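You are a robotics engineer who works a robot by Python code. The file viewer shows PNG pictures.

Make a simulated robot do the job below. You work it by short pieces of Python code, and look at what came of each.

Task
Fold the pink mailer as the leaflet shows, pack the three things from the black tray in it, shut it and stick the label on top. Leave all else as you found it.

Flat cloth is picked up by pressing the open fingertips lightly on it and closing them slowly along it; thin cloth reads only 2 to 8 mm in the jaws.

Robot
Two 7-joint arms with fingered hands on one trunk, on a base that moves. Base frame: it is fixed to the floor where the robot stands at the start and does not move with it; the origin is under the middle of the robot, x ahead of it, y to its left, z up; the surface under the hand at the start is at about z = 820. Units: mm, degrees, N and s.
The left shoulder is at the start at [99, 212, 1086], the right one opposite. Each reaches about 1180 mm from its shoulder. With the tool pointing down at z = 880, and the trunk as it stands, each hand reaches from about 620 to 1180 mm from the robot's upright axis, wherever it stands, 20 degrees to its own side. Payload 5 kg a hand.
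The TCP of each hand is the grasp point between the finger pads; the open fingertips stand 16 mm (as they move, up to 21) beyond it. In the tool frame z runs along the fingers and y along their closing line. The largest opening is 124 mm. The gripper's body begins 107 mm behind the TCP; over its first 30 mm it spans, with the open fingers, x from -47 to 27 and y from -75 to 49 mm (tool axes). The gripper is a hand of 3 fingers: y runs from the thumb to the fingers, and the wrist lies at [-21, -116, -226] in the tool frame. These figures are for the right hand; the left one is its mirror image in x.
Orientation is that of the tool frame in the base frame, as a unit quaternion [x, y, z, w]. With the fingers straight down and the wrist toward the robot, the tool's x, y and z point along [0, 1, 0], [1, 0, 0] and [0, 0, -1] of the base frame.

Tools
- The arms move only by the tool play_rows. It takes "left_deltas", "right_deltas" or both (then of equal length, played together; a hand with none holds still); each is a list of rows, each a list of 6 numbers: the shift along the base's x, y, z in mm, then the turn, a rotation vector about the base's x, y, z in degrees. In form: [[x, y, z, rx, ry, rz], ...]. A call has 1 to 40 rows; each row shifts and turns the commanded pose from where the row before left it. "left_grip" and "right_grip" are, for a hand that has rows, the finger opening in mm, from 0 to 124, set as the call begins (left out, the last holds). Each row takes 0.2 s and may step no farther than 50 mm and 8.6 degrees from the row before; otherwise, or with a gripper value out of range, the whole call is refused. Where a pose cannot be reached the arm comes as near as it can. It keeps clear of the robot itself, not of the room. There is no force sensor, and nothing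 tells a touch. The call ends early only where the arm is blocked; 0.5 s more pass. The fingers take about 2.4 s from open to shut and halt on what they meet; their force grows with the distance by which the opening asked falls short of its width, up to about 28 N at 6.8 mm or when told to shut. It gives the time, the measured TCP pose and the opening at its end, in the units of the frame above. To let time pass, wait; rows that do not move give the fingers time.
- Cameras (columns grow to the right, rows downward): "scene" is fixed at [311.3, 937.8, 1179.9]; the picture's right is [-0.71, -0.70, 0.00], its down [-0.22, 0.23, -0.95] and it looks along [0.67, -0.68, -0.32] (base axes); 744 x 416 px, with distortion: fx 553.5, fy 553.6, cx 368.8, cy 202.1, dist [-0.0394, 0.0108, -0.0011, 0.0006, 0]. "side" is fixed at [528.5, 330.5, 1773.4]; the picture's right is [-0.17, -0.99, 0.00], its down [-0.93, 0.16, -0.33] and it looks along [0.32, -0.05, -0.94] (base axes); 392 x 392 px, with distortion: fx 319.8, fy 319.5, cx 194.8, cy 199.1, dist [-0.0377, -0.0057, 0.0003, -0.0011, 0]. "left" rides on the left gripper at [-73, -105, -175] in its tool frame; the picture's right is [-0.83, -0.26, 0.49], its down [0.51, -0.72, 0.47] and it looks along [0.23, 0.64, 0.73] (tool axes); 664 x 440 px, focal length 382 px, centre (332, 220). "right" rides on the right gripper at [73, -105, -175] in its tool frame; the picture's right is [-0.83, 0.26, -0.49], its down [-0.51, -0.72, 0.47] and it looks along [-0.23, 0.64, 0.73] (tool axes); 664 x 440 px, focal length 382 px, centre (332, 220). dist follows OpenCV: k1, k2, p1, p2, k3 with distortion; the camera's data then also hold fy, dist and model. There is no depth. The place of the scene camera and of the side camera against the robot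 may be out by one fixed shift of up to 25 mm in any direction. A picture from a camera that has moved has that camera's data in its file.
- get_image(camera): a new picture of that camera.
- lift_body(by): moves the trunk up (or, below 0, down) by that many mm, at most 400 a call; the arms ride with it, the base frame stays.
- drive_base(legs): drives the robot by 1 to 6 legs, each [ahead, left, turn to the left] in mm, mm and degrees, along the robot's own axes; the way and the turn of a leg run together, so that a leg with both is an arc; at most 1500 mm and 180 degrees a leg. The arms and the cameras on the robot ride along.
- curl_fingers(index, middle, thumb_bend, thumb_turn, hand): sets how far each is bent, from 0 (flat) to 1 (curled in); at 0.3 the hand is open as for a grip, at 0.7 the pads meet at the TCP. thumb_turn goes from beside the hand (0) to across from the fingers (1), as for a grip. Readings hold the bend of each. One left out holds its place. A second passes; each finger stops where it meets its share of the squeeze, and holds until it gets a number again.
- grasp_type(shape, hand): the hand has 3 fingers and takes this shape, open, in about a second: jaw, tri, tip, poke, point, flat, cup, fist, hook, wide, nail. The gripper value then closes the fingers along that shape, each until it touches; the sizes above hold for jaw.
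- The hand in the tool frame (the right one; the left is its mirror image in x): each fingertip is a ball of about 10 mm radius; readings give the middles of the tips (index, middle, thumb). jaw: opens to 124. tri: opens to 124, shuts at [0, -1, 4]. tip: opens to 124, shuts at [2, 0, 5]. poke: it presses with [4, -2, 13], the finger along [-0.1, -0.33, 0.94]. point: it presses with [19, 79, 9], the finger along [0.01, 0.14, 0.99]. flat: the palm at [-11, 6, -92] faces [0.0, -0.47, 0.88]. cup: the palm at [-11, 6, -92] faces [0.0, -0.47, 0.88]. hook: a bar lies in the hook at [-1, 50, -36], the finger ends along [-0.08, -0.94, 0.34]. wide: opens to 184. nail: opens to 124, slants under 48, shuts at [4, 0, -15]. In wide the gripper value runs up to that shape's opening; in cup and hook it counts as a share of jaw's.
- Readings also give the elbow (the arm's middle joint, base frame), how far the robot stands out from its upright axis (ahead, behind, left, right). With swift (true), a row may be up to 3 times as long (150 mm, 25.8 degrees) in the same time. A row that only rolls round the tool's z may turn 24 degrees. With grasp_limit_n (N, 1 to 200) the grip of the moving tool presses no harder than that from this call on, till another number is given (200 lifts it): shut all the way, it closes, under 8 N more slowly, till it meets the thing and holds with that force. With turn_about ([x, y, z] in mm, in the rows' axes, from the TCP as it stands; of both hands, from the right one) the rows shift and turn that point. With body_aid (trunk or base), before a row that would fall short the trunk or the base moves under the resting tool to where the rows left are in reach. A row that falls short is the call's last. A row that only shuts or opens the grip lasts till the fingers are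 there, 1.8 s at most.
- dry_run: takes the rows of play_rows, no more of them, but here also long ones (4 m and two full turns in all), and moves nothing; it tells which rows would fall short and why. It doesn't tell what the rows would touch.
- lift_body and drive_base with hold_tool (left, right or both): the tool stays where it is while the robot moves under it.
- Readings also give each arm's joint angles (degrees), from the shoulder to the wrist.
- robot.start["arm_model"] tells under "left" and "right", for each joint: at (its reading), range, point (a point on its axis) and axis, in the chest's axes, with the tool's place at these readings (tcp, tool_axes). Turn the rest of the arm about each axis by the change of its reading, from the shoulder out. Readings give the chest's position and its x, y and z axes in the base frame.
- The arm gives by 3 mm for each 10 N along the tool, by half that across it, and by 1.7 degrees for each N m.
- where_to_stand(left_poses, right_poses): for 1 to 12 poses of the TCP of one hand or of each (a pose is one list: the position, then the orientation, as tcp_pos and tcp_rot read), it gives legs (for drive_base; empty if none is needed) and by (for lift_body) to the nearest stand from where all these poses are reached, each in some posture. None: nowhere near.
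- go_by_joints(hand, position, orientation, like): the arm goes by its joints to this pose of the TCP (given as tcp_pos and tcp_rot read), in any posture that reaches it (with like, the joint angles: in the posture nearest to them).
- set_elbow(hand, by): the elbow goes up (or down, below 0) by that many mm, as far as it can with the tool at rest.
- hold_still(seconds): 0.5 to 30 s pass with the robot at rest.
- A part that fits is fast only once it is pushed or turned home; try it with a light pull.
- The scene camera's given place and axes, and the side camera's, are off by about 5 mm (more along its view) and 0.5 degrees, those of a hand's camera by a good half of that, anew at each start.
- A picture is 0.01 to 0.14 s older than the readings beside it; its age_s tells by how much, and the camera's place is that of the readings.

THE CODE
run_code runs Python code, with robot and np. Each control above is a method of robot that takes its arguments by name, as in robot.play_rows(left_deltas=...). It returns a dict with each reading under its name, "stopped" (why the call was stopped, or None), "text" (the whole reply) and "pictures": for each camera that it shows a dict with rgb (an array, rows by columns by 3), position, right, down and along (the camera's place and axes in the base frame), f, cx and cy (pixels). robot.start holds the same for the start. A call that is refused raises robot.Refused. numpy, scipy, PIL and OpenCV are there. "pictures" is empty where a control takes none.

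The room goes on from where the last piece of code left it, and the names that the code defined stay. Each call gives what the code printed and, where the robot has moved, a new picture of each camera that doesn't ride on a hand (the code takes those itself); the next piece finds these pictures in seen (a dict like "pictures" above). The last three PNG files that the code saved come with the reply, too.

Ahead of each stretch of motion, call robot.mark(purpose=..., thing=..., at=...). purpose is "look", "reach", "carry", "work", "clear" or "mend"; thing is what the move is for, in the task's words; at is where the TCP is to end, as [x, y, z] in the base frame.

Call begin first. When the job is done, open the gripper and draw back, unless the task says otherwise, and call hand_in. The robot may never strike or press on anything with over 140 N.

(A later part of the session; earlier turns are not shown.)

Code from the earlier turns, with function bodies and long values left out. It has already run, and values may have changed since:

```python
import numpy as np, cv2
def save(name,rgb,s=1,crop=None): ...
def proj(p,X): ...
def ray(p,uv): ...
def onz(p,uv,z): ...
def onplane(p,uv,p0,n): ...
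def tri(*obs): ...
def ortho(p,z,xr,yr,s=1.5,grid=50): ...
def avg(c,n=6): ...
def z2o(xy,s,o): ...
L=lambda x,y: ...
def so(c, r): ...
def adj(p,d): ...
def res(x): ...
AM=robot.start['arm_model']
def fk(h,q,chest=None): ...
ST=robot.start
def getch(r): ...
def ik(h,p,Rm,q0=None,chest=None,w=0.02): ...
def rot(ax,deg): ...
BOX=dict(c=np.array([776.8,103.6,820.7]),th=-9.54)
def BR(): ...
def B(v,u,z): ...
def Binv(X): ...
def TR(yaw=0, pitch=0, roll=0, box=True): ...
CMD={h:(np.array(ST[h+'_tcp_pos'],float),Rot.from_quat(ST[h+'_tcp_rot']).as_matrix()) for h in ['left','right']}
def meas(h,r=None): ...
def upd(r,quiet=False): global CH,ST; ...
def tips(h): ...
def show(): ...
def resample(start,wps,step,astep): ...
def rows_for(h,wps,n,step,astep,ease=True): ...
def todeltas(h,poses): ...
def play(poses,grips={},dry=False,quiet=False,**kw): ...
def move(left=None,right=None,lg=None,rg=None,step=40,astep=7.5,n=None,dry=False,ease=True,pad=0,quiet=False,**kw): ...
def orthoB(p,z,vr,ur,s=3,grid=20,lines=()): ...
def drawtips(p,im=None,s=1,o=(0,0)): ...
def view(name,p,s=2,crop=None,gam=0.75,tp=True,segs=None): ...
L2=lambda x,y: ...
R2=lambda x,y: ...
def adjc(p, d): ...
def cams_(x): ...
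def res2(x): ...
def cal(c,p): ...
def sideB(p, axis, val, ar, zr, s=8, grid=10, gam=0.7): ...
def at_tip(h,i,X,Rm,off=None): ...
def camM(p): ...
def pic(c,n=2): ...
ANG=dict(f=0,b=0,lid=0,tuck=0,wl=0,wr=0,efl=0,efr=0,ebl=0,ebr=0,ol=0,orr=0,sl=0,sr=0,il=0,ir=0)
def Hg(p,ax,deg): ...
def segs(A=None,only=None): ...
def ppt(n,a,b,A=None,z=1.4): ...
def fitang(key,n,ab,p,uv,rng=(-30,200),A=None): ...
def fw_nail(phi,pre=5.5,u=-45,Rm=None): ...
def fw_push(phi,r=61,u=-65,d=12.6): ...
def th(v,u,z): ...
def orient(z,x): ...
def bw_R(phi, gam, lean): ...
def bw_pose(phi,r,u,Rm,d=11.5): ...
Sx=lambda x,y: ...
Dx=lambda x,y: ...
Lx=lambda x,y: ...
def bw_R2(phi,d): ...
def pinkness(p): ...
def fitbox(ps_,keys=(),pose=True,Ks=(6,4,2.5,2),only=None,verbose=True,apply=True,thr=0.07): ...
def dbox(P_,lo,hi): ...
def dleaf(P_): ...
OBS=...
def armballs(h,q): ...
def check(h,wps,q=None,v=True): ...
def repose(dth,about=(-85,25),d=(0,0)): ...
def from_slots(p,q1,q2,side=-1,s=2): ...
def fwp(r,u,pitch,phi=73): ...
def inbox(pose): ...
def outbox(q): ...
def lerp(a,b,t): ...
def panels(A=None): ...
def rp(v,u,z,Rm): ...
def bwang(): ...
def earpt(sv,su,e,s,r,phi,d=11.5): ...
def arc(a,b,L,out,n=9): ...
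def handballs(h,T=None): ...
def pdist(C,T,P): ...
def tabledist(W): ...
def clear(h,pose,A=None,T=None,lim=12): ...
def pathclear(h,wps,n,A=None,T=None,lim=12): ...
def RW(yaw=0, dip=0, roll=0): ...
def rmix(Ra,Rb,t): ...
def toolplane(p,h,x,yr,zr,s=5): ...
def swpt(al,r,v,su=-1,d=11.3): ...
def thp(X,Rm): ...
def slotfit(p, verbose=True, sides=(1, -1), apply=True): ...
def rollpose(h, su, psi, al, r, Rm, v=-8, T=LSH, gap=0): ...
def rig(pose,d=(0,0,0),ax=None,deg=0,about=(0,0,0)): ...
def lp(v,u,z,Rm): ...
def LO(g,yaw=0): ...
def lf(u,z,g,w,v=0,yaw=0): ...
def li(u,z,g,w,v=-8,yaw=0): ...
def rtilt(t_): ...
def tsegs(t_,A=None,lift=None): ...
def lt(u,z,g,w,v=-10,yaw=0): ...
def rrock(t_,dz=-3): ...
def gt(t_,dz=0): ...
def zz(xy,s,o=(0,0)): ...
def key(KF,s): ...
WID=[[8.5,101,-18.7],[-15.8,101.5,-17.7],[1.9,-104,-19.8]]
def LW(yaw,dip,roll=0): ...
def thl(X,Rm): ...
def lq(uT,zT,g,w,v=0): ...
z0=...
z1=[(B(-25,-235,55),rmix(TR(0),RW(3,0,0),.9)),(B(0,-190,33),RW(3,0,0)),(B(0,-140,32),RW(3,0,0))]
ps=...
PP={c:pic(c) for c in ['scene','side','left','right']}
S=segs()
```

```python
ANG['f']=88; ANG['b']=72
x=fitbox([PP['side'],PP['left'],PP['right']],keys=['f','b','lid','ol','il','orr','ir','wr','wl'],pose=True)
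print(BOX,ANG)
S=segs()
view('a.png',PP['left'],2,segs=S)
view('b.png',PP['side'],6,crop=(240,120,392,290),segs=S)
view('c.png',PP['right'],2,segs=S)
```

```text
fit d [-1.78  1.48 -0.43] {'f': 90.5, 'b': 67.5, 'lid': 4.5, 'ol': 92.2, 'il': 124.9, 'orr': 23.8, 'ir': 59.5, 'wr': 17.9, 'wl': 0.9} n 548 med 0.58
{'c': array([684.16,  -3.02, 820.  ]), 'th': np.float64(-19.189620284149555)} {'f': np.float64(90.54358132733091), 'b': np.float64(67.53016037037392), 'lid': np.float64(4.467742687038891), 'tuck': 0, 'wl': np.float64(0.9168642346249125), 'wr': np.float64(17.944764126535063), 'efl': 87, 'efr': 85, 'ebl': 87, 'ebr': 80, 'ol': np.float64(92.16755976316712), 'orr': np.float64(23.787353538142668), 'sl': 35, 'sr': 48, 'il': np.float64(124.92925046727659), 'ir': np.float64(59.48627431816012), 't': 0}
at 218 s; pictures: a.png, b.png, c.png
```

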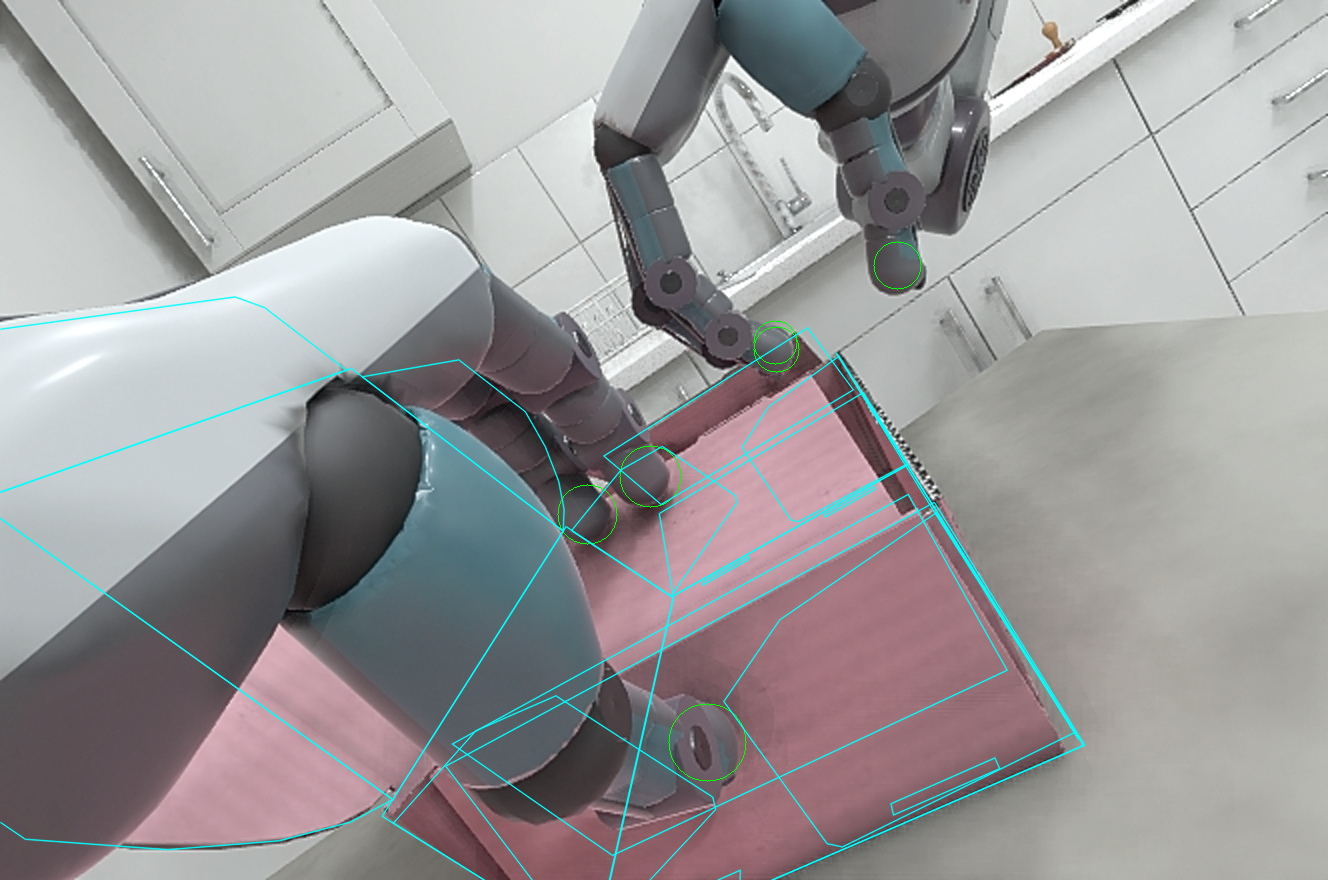

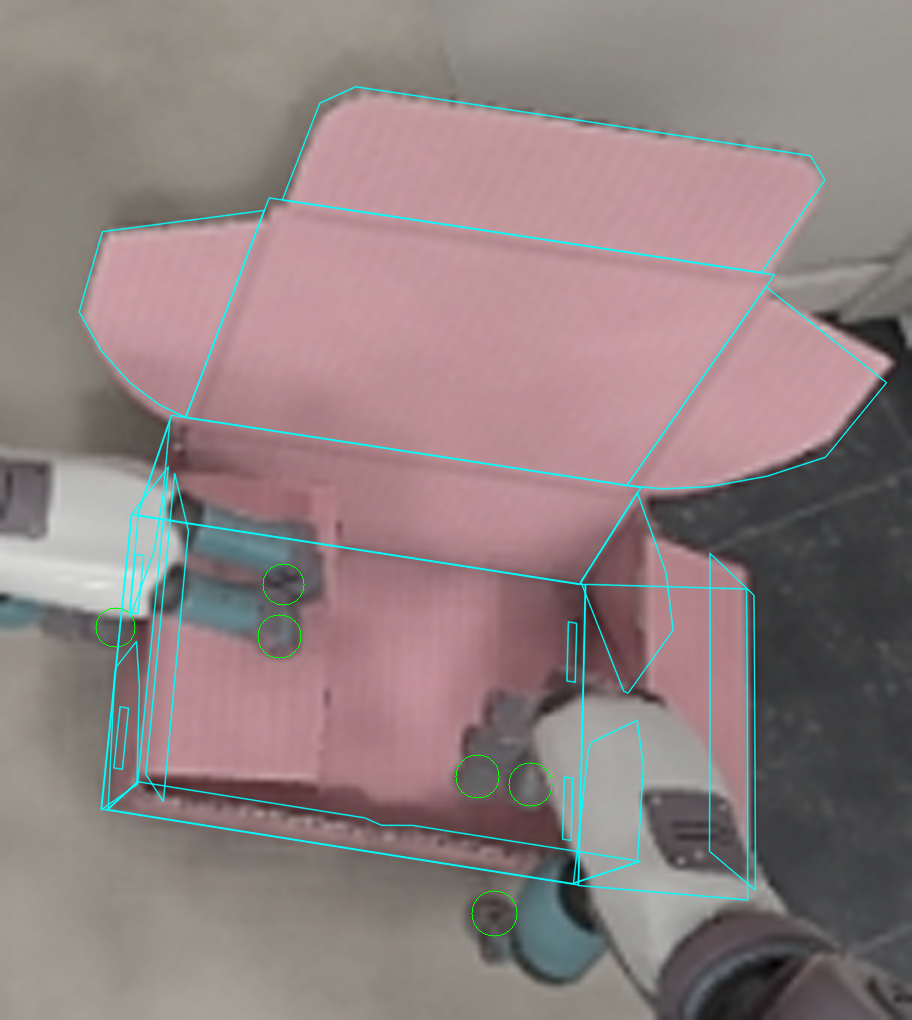

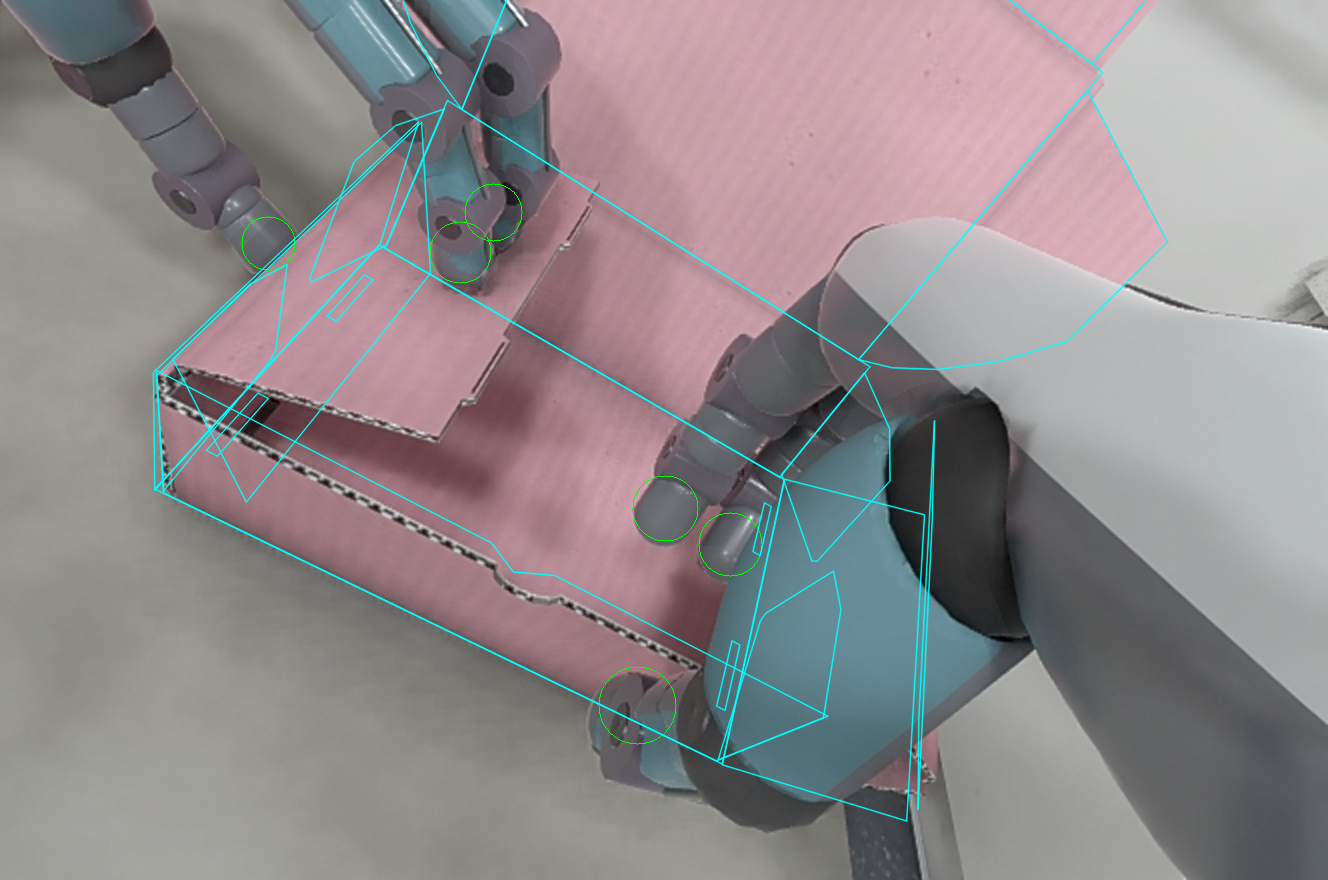

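```python
ANG.update(f=86,b=69,lid=1,wr=7,wl=0,ol=91,orr=50,sl=35,il=38,sr=48,ir=48)
BOX['c']=np.array([685.94,-4.5,820.]); BOX['th']=-18.76
view('a.png',PP['left'],5,crop=(420,220,580,400),tp=False)
view('b.png',PP['right'],6,crop=(60,160,200,270),tp=False)
view('c.png',PP['left'],5,crop=(160,330,320,440),tp=False)
```

```text
at 218 s; pictures: a.png, b.png, c.png
```

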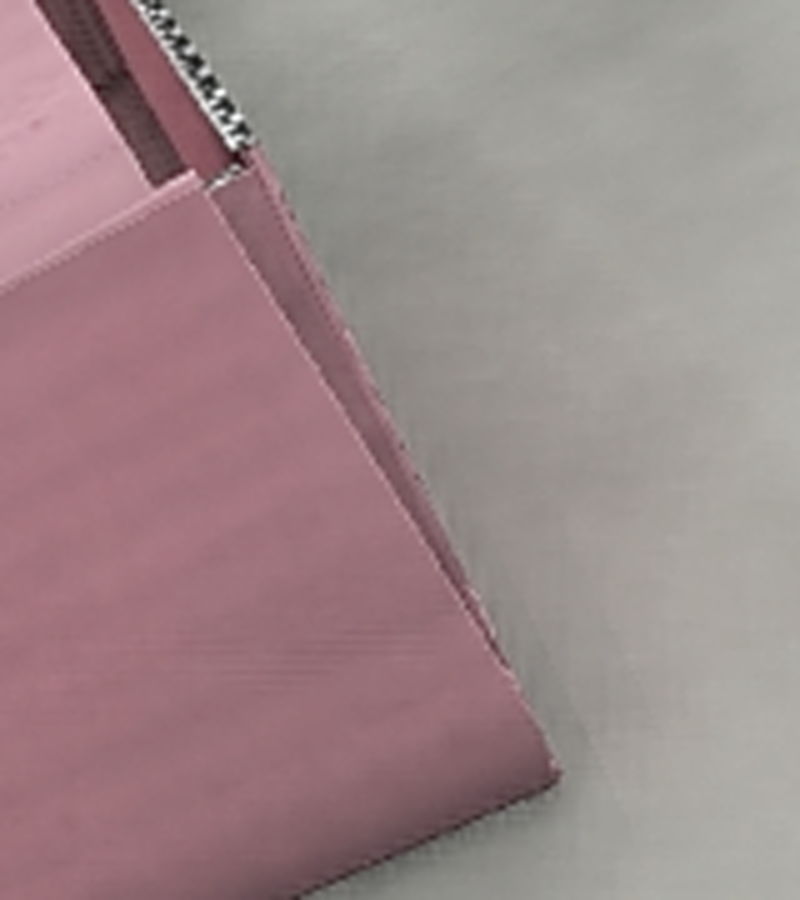

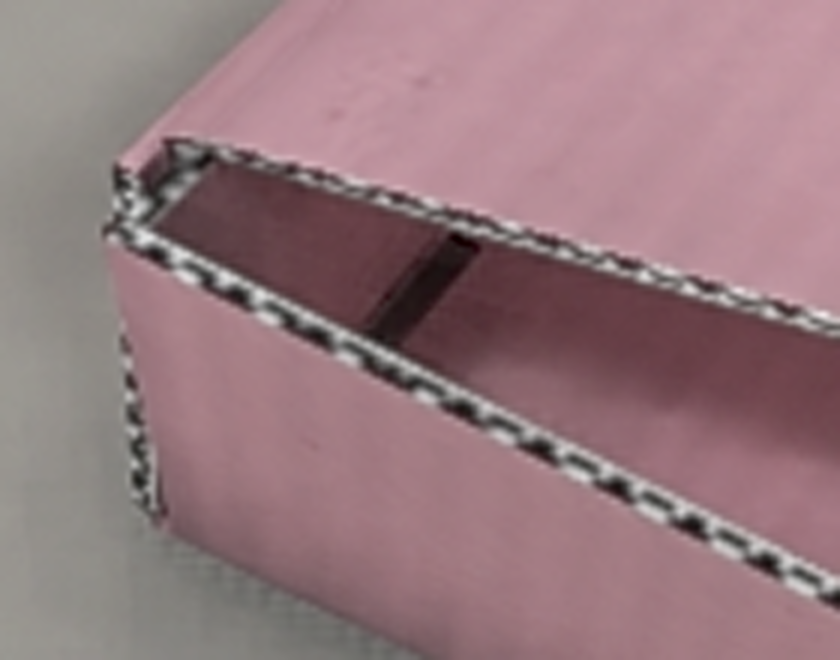

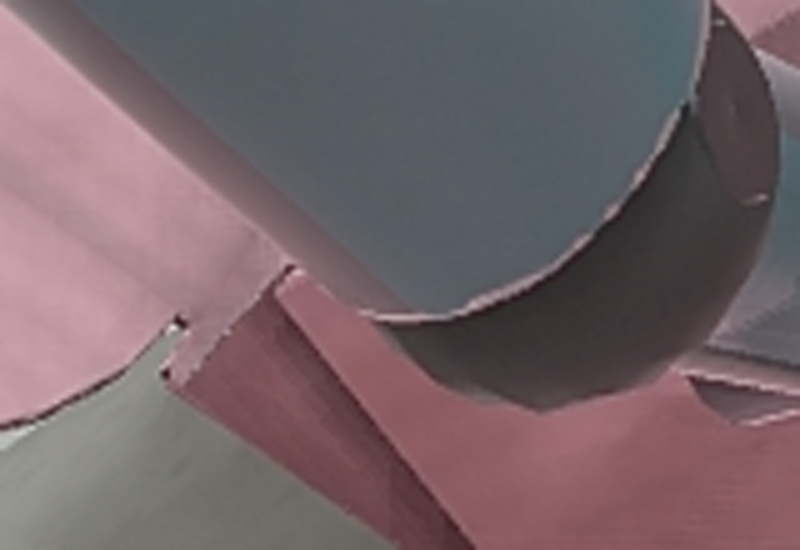

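```python
L_,R_p=PP['left'],PP['right']
a=onz(L_,zz((558,776),5,(420,220)),820.5); print('FL bottom (left cam)',Binv(a))
b=onz(L_,zz((295,898),5,(420,220)),820.5); print('left bottom edge',Binv(b))
c=onz(R_p,zz((165,528),6,(60,160)),820.5); print('FL bottom (right cam)',Binv(c))
d=onz(R_p,zz((425,658),6,(60,160)),820.5); print('front bottom edge',Binv(d))
e=onz(R_p,zz((590,692),2),820.5); print('front bottom edge',Binv(e))
print('top FL wall',Binv(onz(L_,zz((205,190),5,(420,220)),897)),'top BL wall',Binv(onz(L_,zz((277,288),5,(160,330)),897)))
print('front top corner',Binv(onz(R_p,zz((108,235),6,(60,160)),896)),'back top corner',Binv(onz(L_,zz((168,380),5,(160,330)),893)))
print('notch',Binv(onz(R_p,zz((495,570),2),896)),Binv(onz(R_p,zz((557,601),2),896)))
```

```text
FL bottom (left cam) [-74.34 118.2    0.5 ]
left bottom edge [-44.41 119.01   0.5 ]
FL bottom (right cam) [-78.09 113.94   0.5 ]
front bottom edge [-78.75  81.4    0.5 ]
front bottom edge [-77.44 -54.58   0.5 ]
top FL wall [-75.46 121.36  77.  ] top BL wall [ 82.04 117.26  77.  ]
front top corner [-85.91 112.2   76.  ] back top corner [103.06 116.47  73.  ]
notch [-86.6    7.65  76.  ] [-86.61 -13.59  76.  ]
at 218 s; pictures: none, as the robot has not moved
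```

```python
repose(0,d=(2,-2)); ANG.update(f=84,b=71)
print(AM['right']['range'])
w1=[(B(-118,-95,140),rmix(TR(0),RW(3,0,0),.2)),(B(-110,-200,125),rmix(TR(0),RW(3,0,0),.5)),(B(-45,-245,70),rmix(TR(0),RW(3,0,0),.85)),(B(0,-205,35),RW(3,0,0)),(B(0,-150,32),RW(3,0,0))]
q=check('right',w1)
Tw=lambda t:np.array(WID)*t+np.array(ST['right_fingertips'])*(1-t)
ps=rows_for('right',w1,17,40,7.5)
for k,p_ in enumerate(ps):
    t=min(1,(k+1)*0.2/2.4); print(k,Binv(p_[0]).round(0),clear('right',p_,T=Tw(t),lim=15))
r=move(right=w1,n=17,dry=True)
```

```text
[[-66.0, 170.0], [-23.0, 147.0], [-147.0, 147.0], [2.0, 144.0], [-164.0, 164.0], [-115.0, 115.0], [-172.0, 172.0]]
[-118.  -95.  140.] [  43.   32.  -39.  138.   13. -102.   76.] err 0.0 elb [ 238. -442.  931.] {}
[-110. -200.  125.] [  8.  41.  -6. 140.  32. -58.  71.] err 0.0 elb [   8. -525.  947.] {}
[ -45. -245.   70.] [  3.  20.  12. 116.  84. -43.  21.] err 0.0 elb [ -47. -382.  870.] {}
[  -0. -205.   35.] [ 11.  10.  12. 101.  98. -48.   5.] err 0.0 elb [  14. -301.  838.] {}
[  -0. -150.   32.] [ 13.   7.   9. 100.  94. -44.   6.] err 0.0 elb [  27. -275.  833.] {}
0 [-98. -48. 119.] {}
1 [-109.  -73.  130.] {}
2 [-118.  -99.  139.] {}
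3 [-116. -122.  136.] {}
4 [-114. -146.  133.] {}
5 [-112. -170.  129.] {}
6 [-110. -194.  126.] {}
7 [-101. -206.  117.] {}
8 [ -88. -215.  106.] {}
9 [ -75. -224.   96.] {}
10 [ -63. -233.   85.] {}
11 [ -50. -241.   74.] {}
12 [ -33. -234.   61.] {}
13 [ -13. -216.   45.] {}
14 [  -0. -192.   34.] {}
15 [  -0. -165.   33.] {}
16 [  -0. -150.   32.] {'or': ('ix8', 14)}
every row is in reach
right fingertips at the last pose, as now bent (base frame): [[671.0, -153.0, 860.0], [670.0, -154.0, 837.0], [612.0, -139.0, 852.0]]
at 218 s; pictures: scene, side
```

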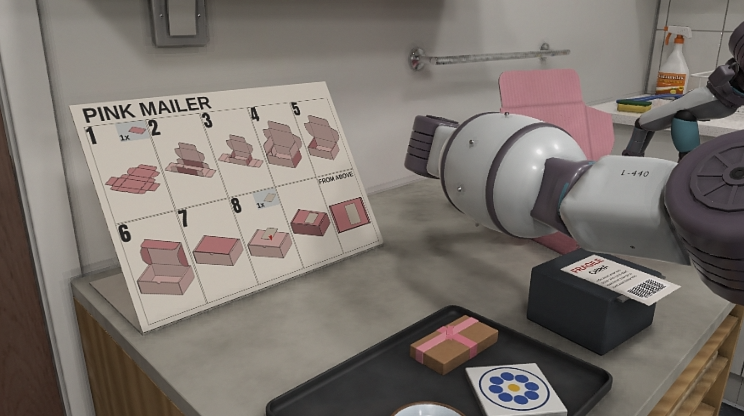

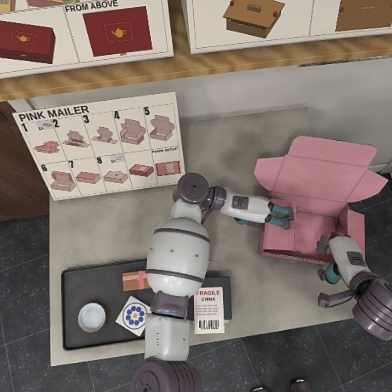

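```python
robot.mark(purpose='reach',thing='right end of the pink mailer',at=B(0,-150,32).tolist())
move(right=w1,n=17,rg=184)
PP={c:pic(c) for c in ['scene','side','left','right']}
S=segs()
view('a.png',PP['left'],2,segs=None)
view('b.png',PP['side'],6,crop=(240,120,392,290),segs=S)
view('c.png',PP['right'],2,segs=S)
```

```text
t 222.3
left box [ -2.7 102.4  85.4] err [-0.7 -1.  -1.1] [-0.1 -0.1  0.2] w 64.0 tips [[-10.9, 67.2, 108.0], [13.9, 67.7, 107.2], [-2.7, 133.1, 55.0]] elb [385.7, 425.3, 1036.7] q [68.0, 29.0, -45.0, 63.0, 125.0, -89.0, -90.0]
right box [   2.9 -151.    32.3] err [ 2.9 -1.   0.3] [-0.1 -0.  -0. ] w 183.8 tips [[104.8, -164.4, 40.0], [105.3, -164.3, 16.6], [-99.1, -175.9, 31.9]] elb [128.3, -568.9, 993.0] q [30.0, 51.0, -45.0, 100.0, 45.0, 18.0, 89.0]
at 222 s; pictures: scene, side, a.png, b.png, c.png
```

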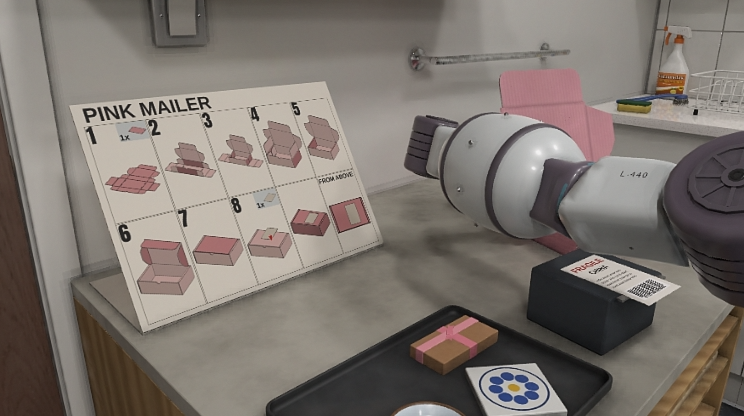

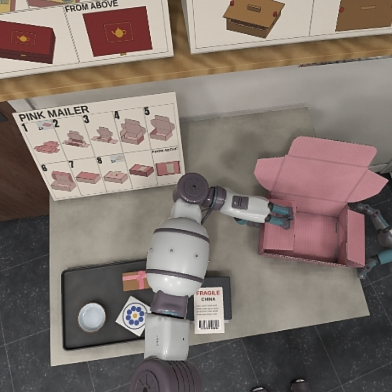

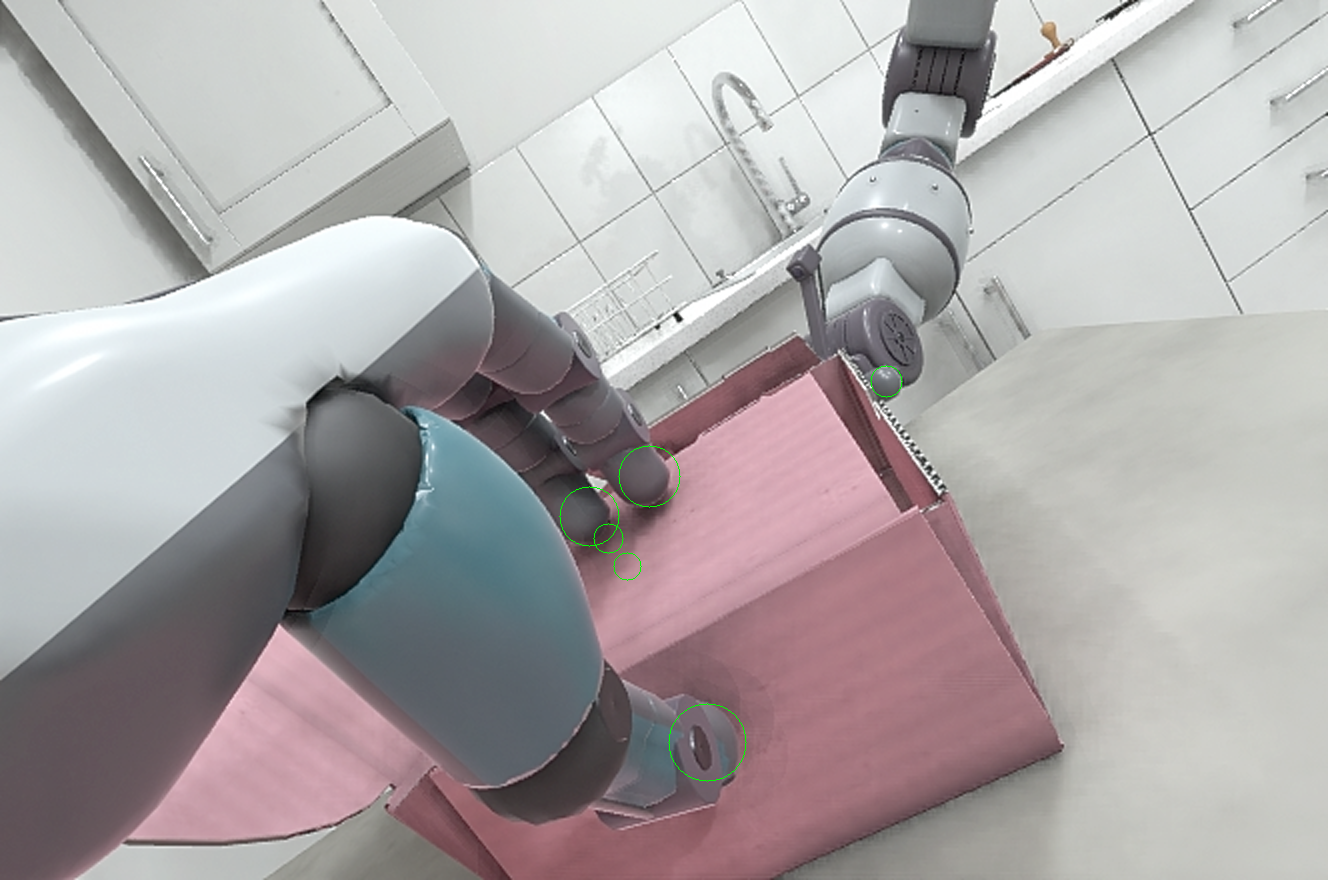

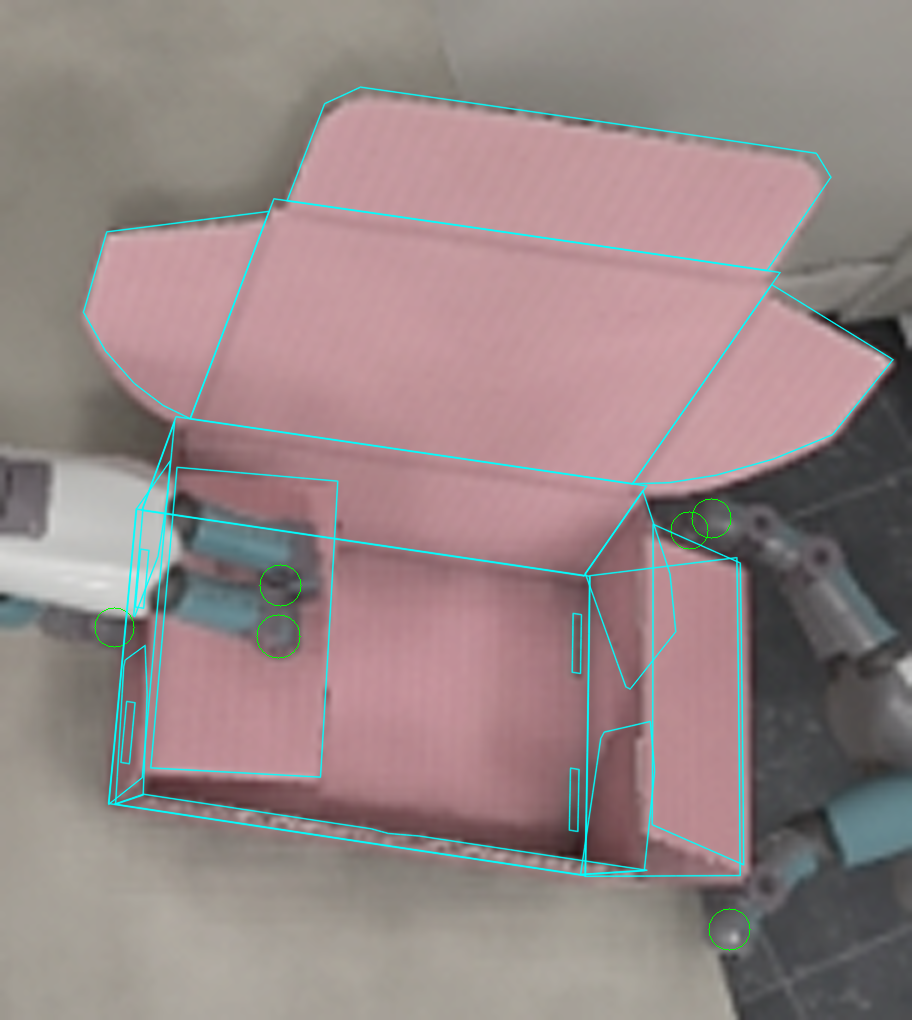

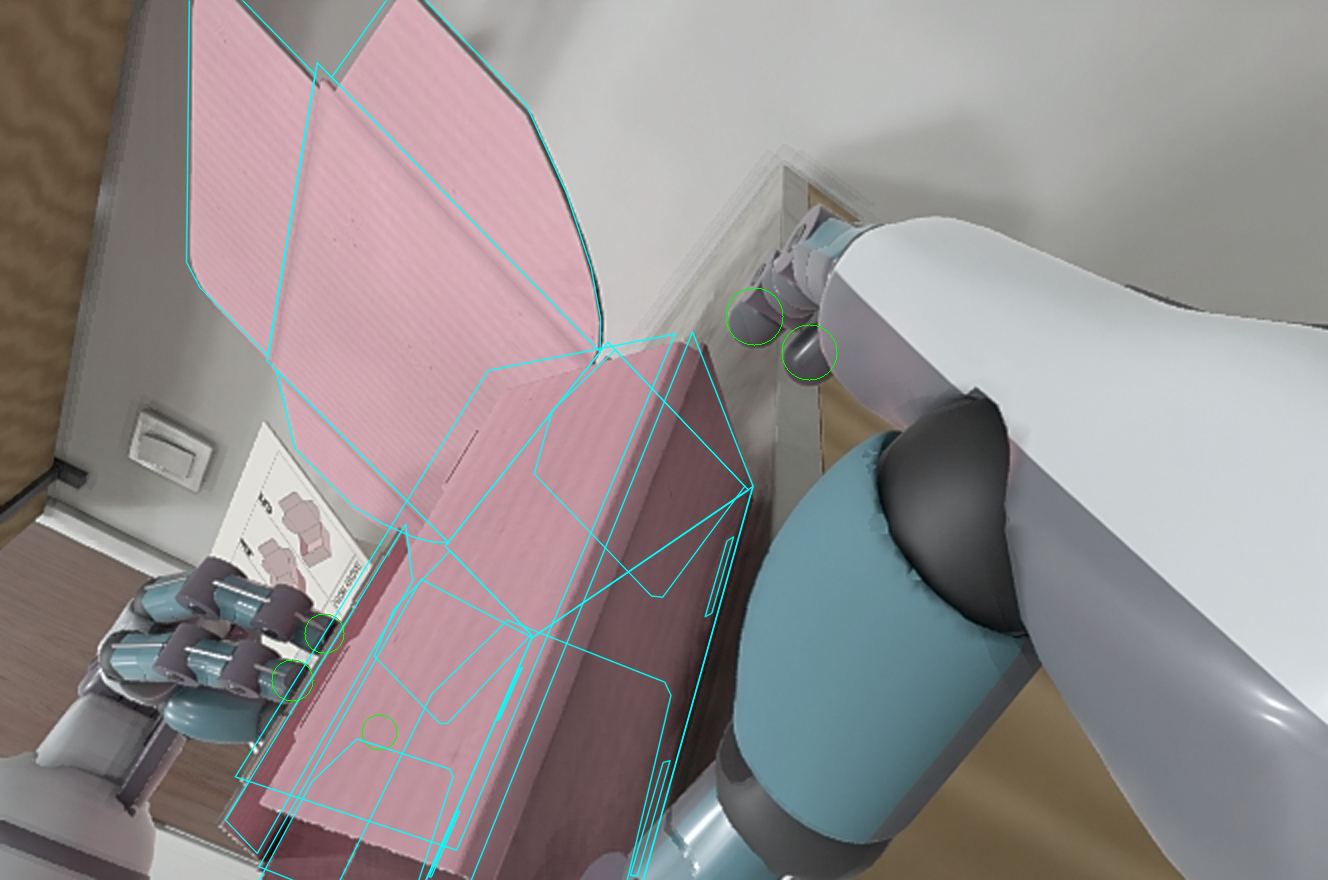

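```python
Tn=np.array(ST['right_fingertips']); print(Tn)
Tc=np.array([[8.7,84,-5],[-15.8,84,-4],[1,-90,-8]])
for u in (-150,-120,-105,-97,-90,-80):
    out=[]
    for T_ in (Tn,Tc):
        for a in range(50,100,2):
            c=clear('right',(B(3,u,32),RW(3,0,0)),A={'orr':a,'f':90,'b':90},T=T_,lim=0)
            if 'or' not in c: break
        out.append((a,c))
    print(u,out)
```

```text
[[   7.6  101.   -18.6]
 [ -15.8  101.5  -18.5]
 [  -0.3 -103.2  -19.6]]
-150 [(50, {}), (60, {})]
-120 [(50, {}), (98, {'b': ('md8', -1), 'ebr': ('md8', -1), 'or': ('md8', -2)})]
-105 [(50, {}), (98, {'f': ('th8', -2), 'b': ('md8', -2), 'efr': ('th8', -2), 'ebr': ('ix7', -1), 'or': ('th8', -2)})]
-97 [(52, {}), (98, {'f': ('th8', -2), 'b': ('md8', -2), 'efr': ('th8', 0), 'ebr': ('ix7', 0), 'or': ('th8', -1)})]
-90 [(58, {}), (98, {'f': ('th8', -2), 'b': ('ix6', -2), 'efr': ('th7', -1), 'ebr': ('ix6', -2), 'or': ('ix6', -2)})]
-80 [(66, {}), (98, {'f': ('th8', -2), 'b': ('ix5', -4), 'ebr': ('ix5', -4), 'or': ('ix5', -2)})]
at 222 s; pictures: none, as the robot has not moved
```

```python
robot.mark(purpose='work',thing='front and back walls of the pink mailer',at=B(0,-98,34).tolist())
move(right=(B(0,-98,34),RW(3,0,0)),n=5,grasp_limit_n=200)
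upd(robot.curl_fingers(index=0.3,middle=0.3,thumb_bend=0.35,hand='right'))
PP={c:pic(c) for c in ['scene','side','left','right']}
S=segs({'b':89,'f':89})
view('a.png',PP['left'],2,segs=None)
view('b.png',PP['side'],6,crop=(240,120,392,290),segs=S)
view('c.png',PP['right'],2,segs=S)
```

```text
t 223.7
left box [ -2.8 102.7  85.6] err [-0.8 -0.7 -0.9] [-0.1 -0.2  0.3] w 64.3 tips [[-11.0, 67.5, 108.2], [11.8, 68.3, 107.9], [-2.8, 133.4, 55.2]] elb [388.2, 423.3, 1035.8] q [68.0, 29.0, -45.0, 63.0, 125.0, -89.0, -90.0]
right box [  1.9 -98.1  33.4] err [ 1.9 -0.1 -0.6] [-0.  -0.   0.2] w 183.8 tips [[103.7, -110.9, 41.0], [104.2, -110.8, 17.6], [-101.4, -123.9, 32.5]] elb [139.7, -533.2, 963.1] q [31.0, 45.0, -44.0, 100.0, 45.0, 13.0, 85.0]
t 225.1
left box [ -2.1 104.3  87.9] err [-0.1  0.9  1.4] [ 0.3 -0.2  0.3] w 65.9 tips [[-10.3, 68.9, 110.3], [11.7, 67.9, 110.3], [-1.4, 137.7, 57.7]] elb [384.8, 423.3, 1036.3] q [68.0, 29.0, -45.0, 63.0, 125.0, -89.0, -90.0]
right box [   1.6 -100.8   35.6] err [ 1.6 -2.8  1.6] [-0.1  0.4  0.1] w 162.1 tips [[100.0, -105.0, 45.1], [98.9, -99.7, 18.6], [-76.1, -107.3, 18.4]] elb [138.9, -532.5, 959.3] q [30.0, 45.0, -44.0, 100.0, 45.0, 13.0, 85.0]
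at 225 s; pictures: scene, side, a.png, b.png, c.png
```

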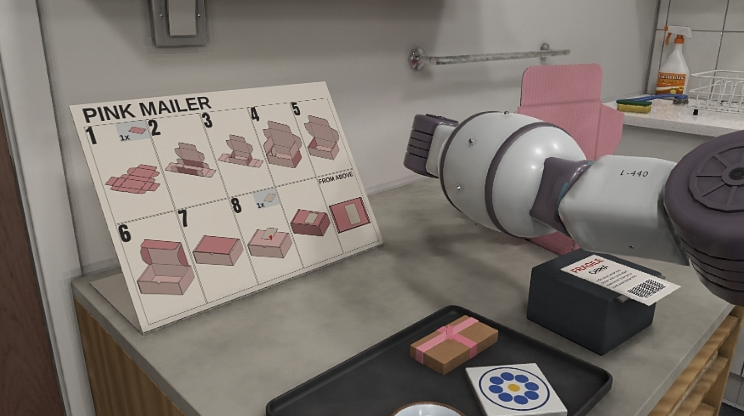

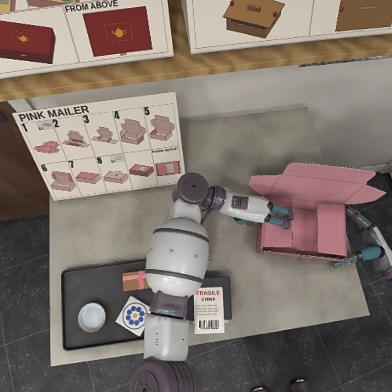

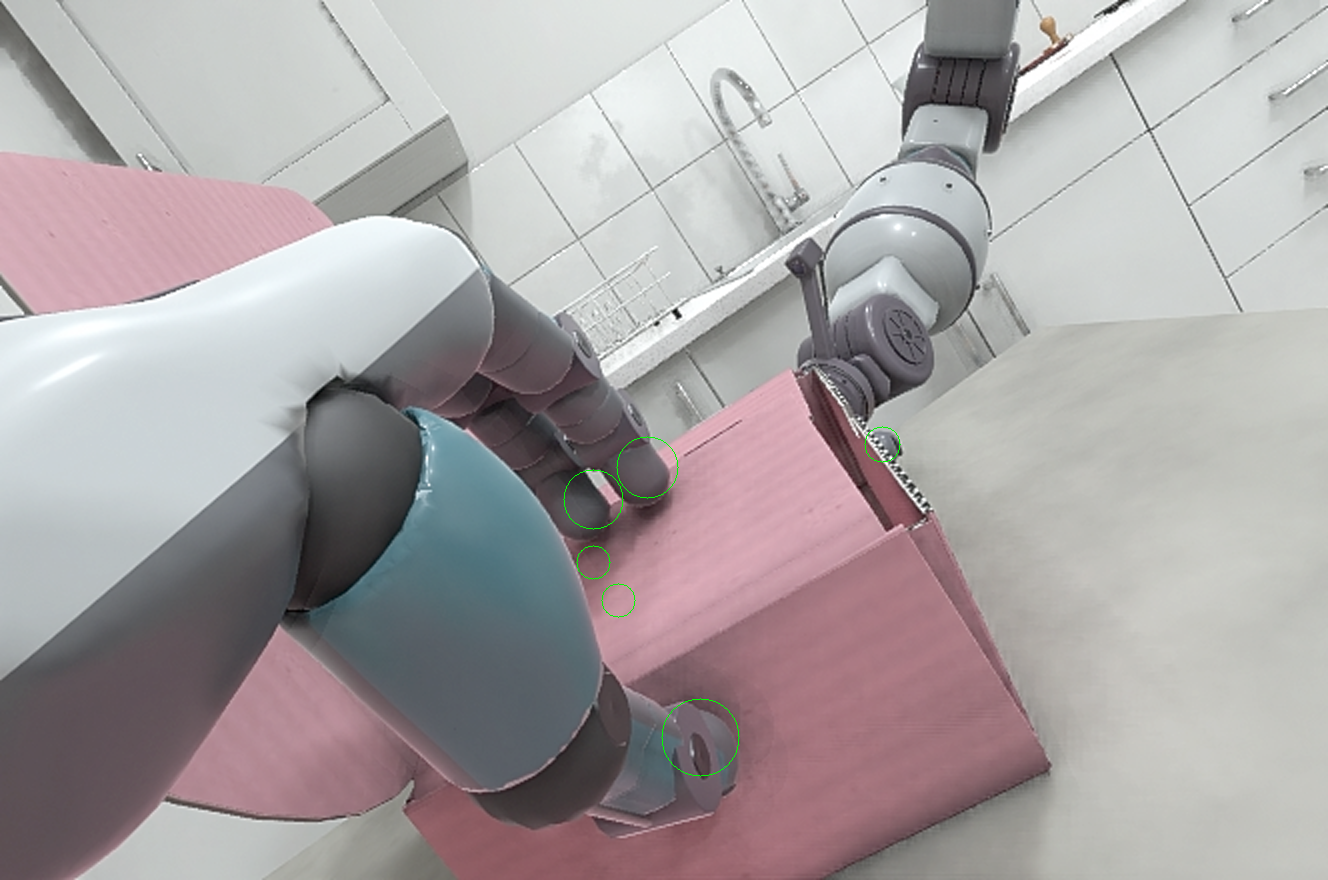

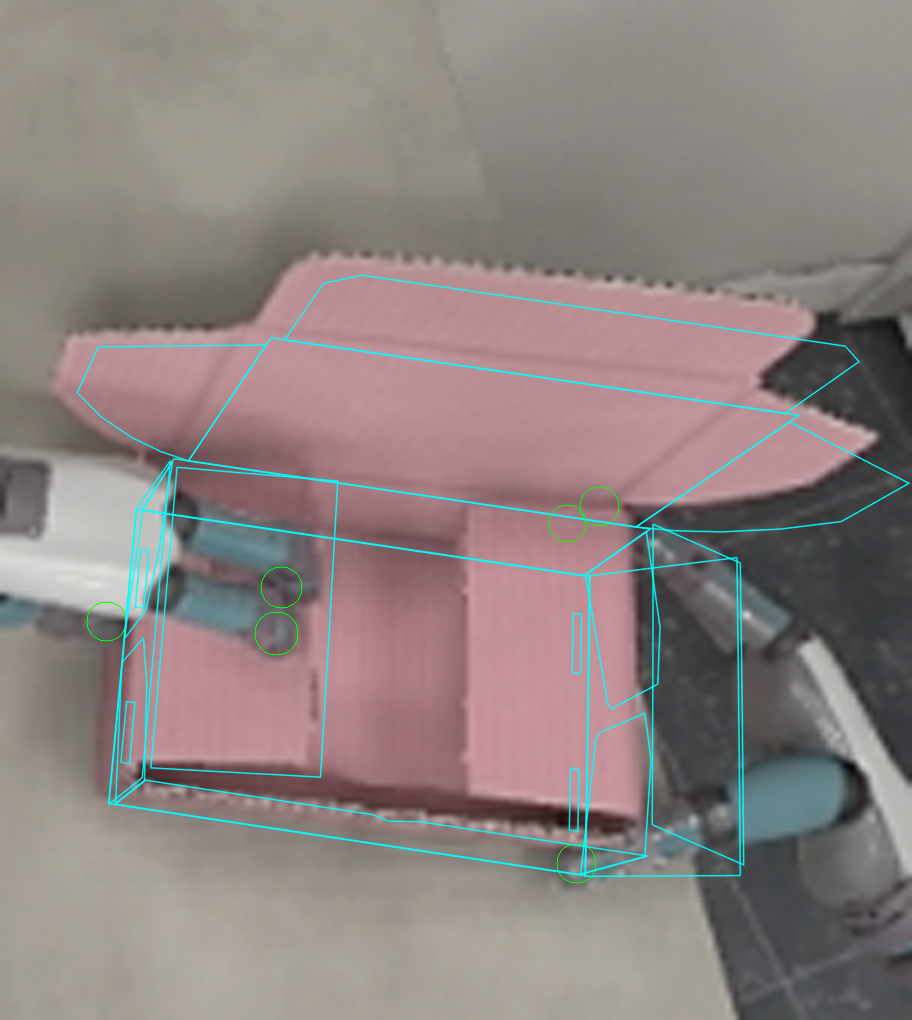

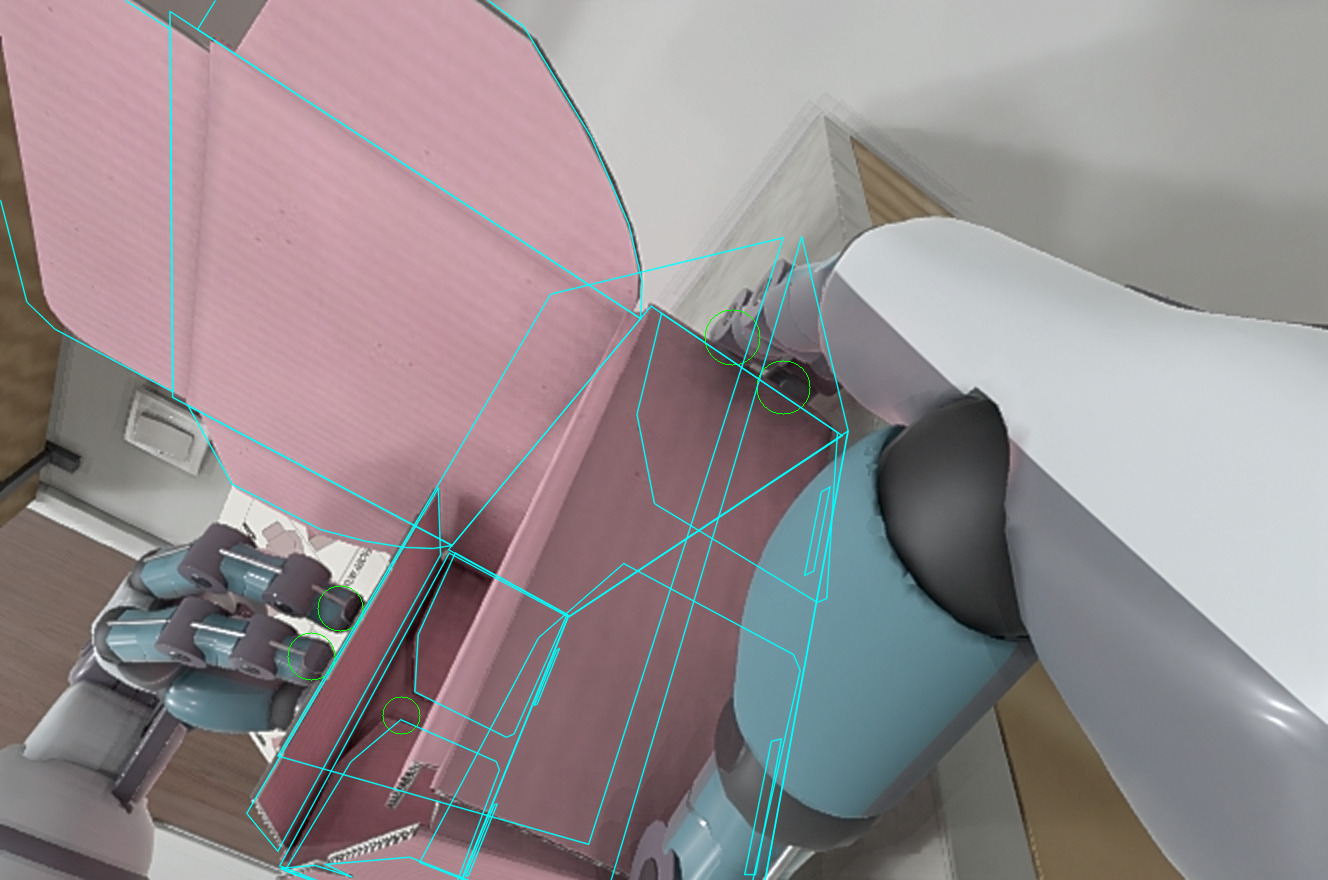

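```python
L_,R_p=PP['left'],PP['right']
print('FL bottom',Binv(onz(L_,zz((1049,770),2),820.5)),'edge',Binv(onz(L_,zz((818,879),2),820.5)))
print('top FL wall',Binv(onz(L_,zz((904,531),2),897)),'top BL wall',Binv(onz(L_,zz((405,806),2),897)))
print('front top L corner',Binv(onz(L_,zz((932,512),2),896)),'front top R',Binv(onz(L_,zz((815,370),2),896)))
print('BR bottom',Binv(onz(R_p,zz((845,434),2),820.5)),'BR top',Binv(onz(R_p,zz((650,307),2),897)),'FR top',Binv(onz(R_p,zz((432,791),2),897)))
view('a.png',PP['right'],4,crop=(110,220,340,440),tp=False)
view('b.png',PP['right'],4,crop=(290,110,460,280),tp=False)
view('c.png',PP['left'],4,crop=(370,160,560,400),tp=False)
print({k:v for k,v in ST.items() if 'right' in k and k not in('pictures',)})
```

```text
FL bottom [-69.22 128.16   0.5 ] edge [ -1.75 130.85   0.5 ]
top FL wall [-70.5  130.17  77.  ] top BL wall [ 84.23 133.62  77.  ]
front top L corner [-78.21 126.07  76.  ] front top R [-67.08 -92.75  76.  ]
BR bottom [  78.5  -116.54    0.5 ] BR top [  84.85 -109.92   77.  ] FR top [ -67.21 -113.05   77.  ]
{'right_tcp_pos': [656.3, -103.0, 855.6], 'right_tcp_rot': [0.566, 0.426, 0.561, -0.428], 'right_grip_width': 162.1, 'right_shape': 'fingers', 'right_bend': [0.15, 0.19, 0.07, 1.0], 'right_fingertips': [[10.1, 98.0, -9.5], [-16.4, 97.3, -4.0], [-17.7, -77.8, -2.3]], 'right_joint angles': [30.2, 45.2, -43.5, 100.4, 45.1, 12.7, 85.1], 'right_elbow': [138.9, -532.5, 959.3], "right joints allow a turn about the tool's z of": [200.0, -360.0]}
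at 225 s; pictures: a.png, b.png, c.png
```

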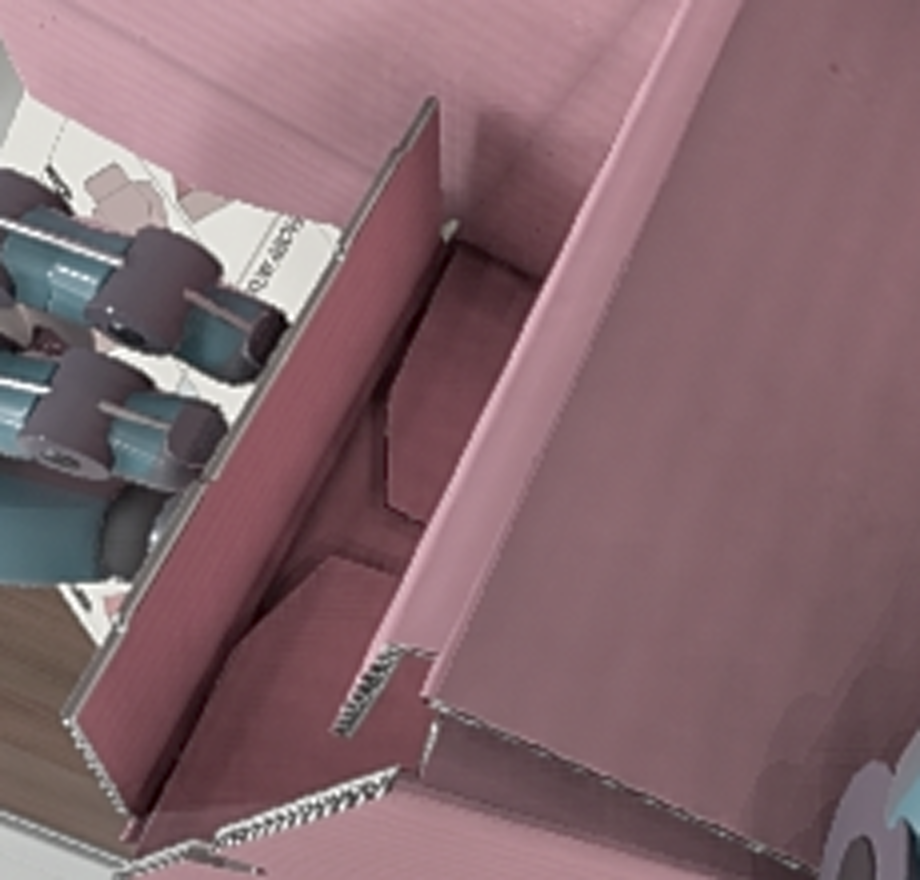

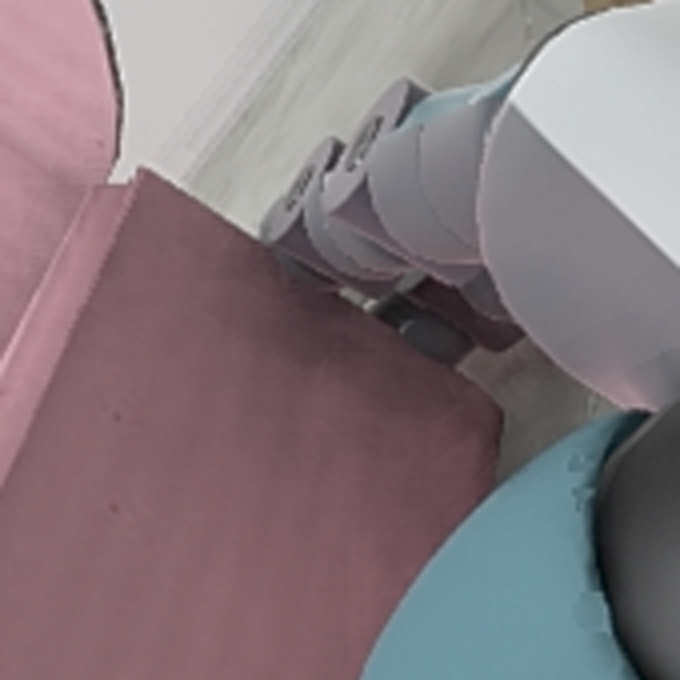

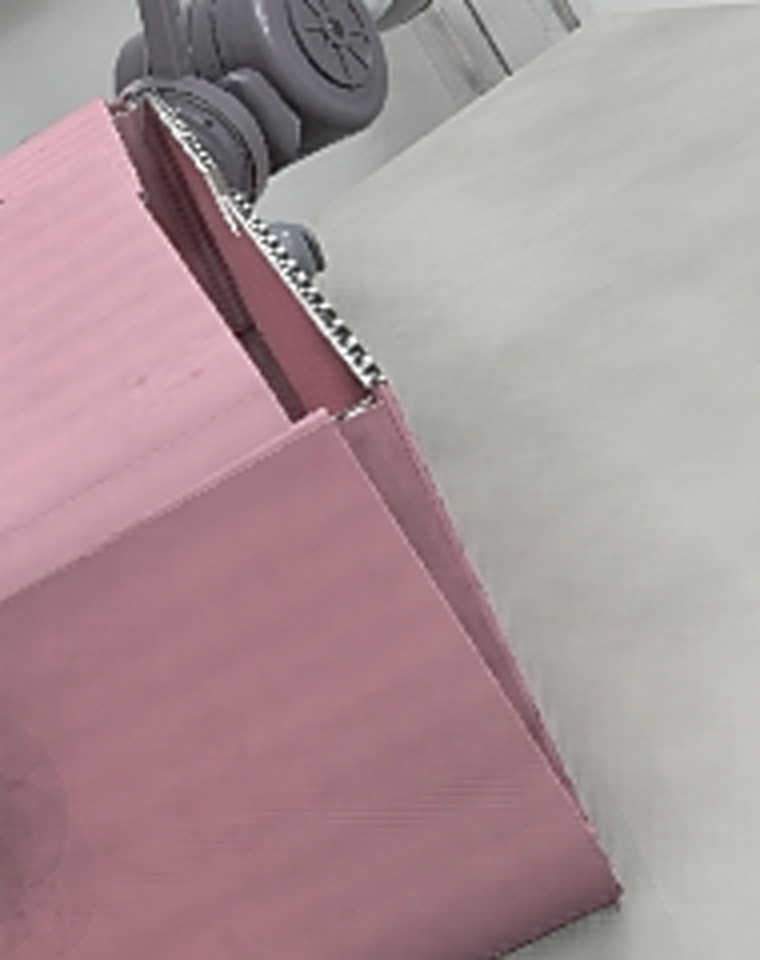

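```python
r=robot.get_image(camera='left'); print(r['text'][:1500]); 
upd({k:v for k,v in r.items() if k!='pictures'})
```

```text
taken
t 225.1
left box [ -2.1 104.3  87.9] err [-0.1  0.9  1.4] [ 0.3 -0.2  0.3] w 65.9 tips [[-10.3, 68.9, 110.3], [11.7, 67.9, 110.3], [-1.4, 137.7, 57.7]] elb [384.8, 423.3, 1036.3] q [68.0, 29.0, -45.0, 63.0, 125.0, -89.0, -90.0]
right box [   1.6 -100.8   35.6] err [ 1.6 -2.8  1.6] [-0.1  0.4  0.1] w 162.1 tips [[100.0, -105.0, 45.1], [98.9, -99.7, 18.6], [-76.1, -107.3, 18.4]] elb [138.9, -532.5, 959.3] q [30.0, 45.0, -44.0, 100.0, 45.0, 13.0, 85.0]
at 225 s; pictures: none, as the robot has not moved
```

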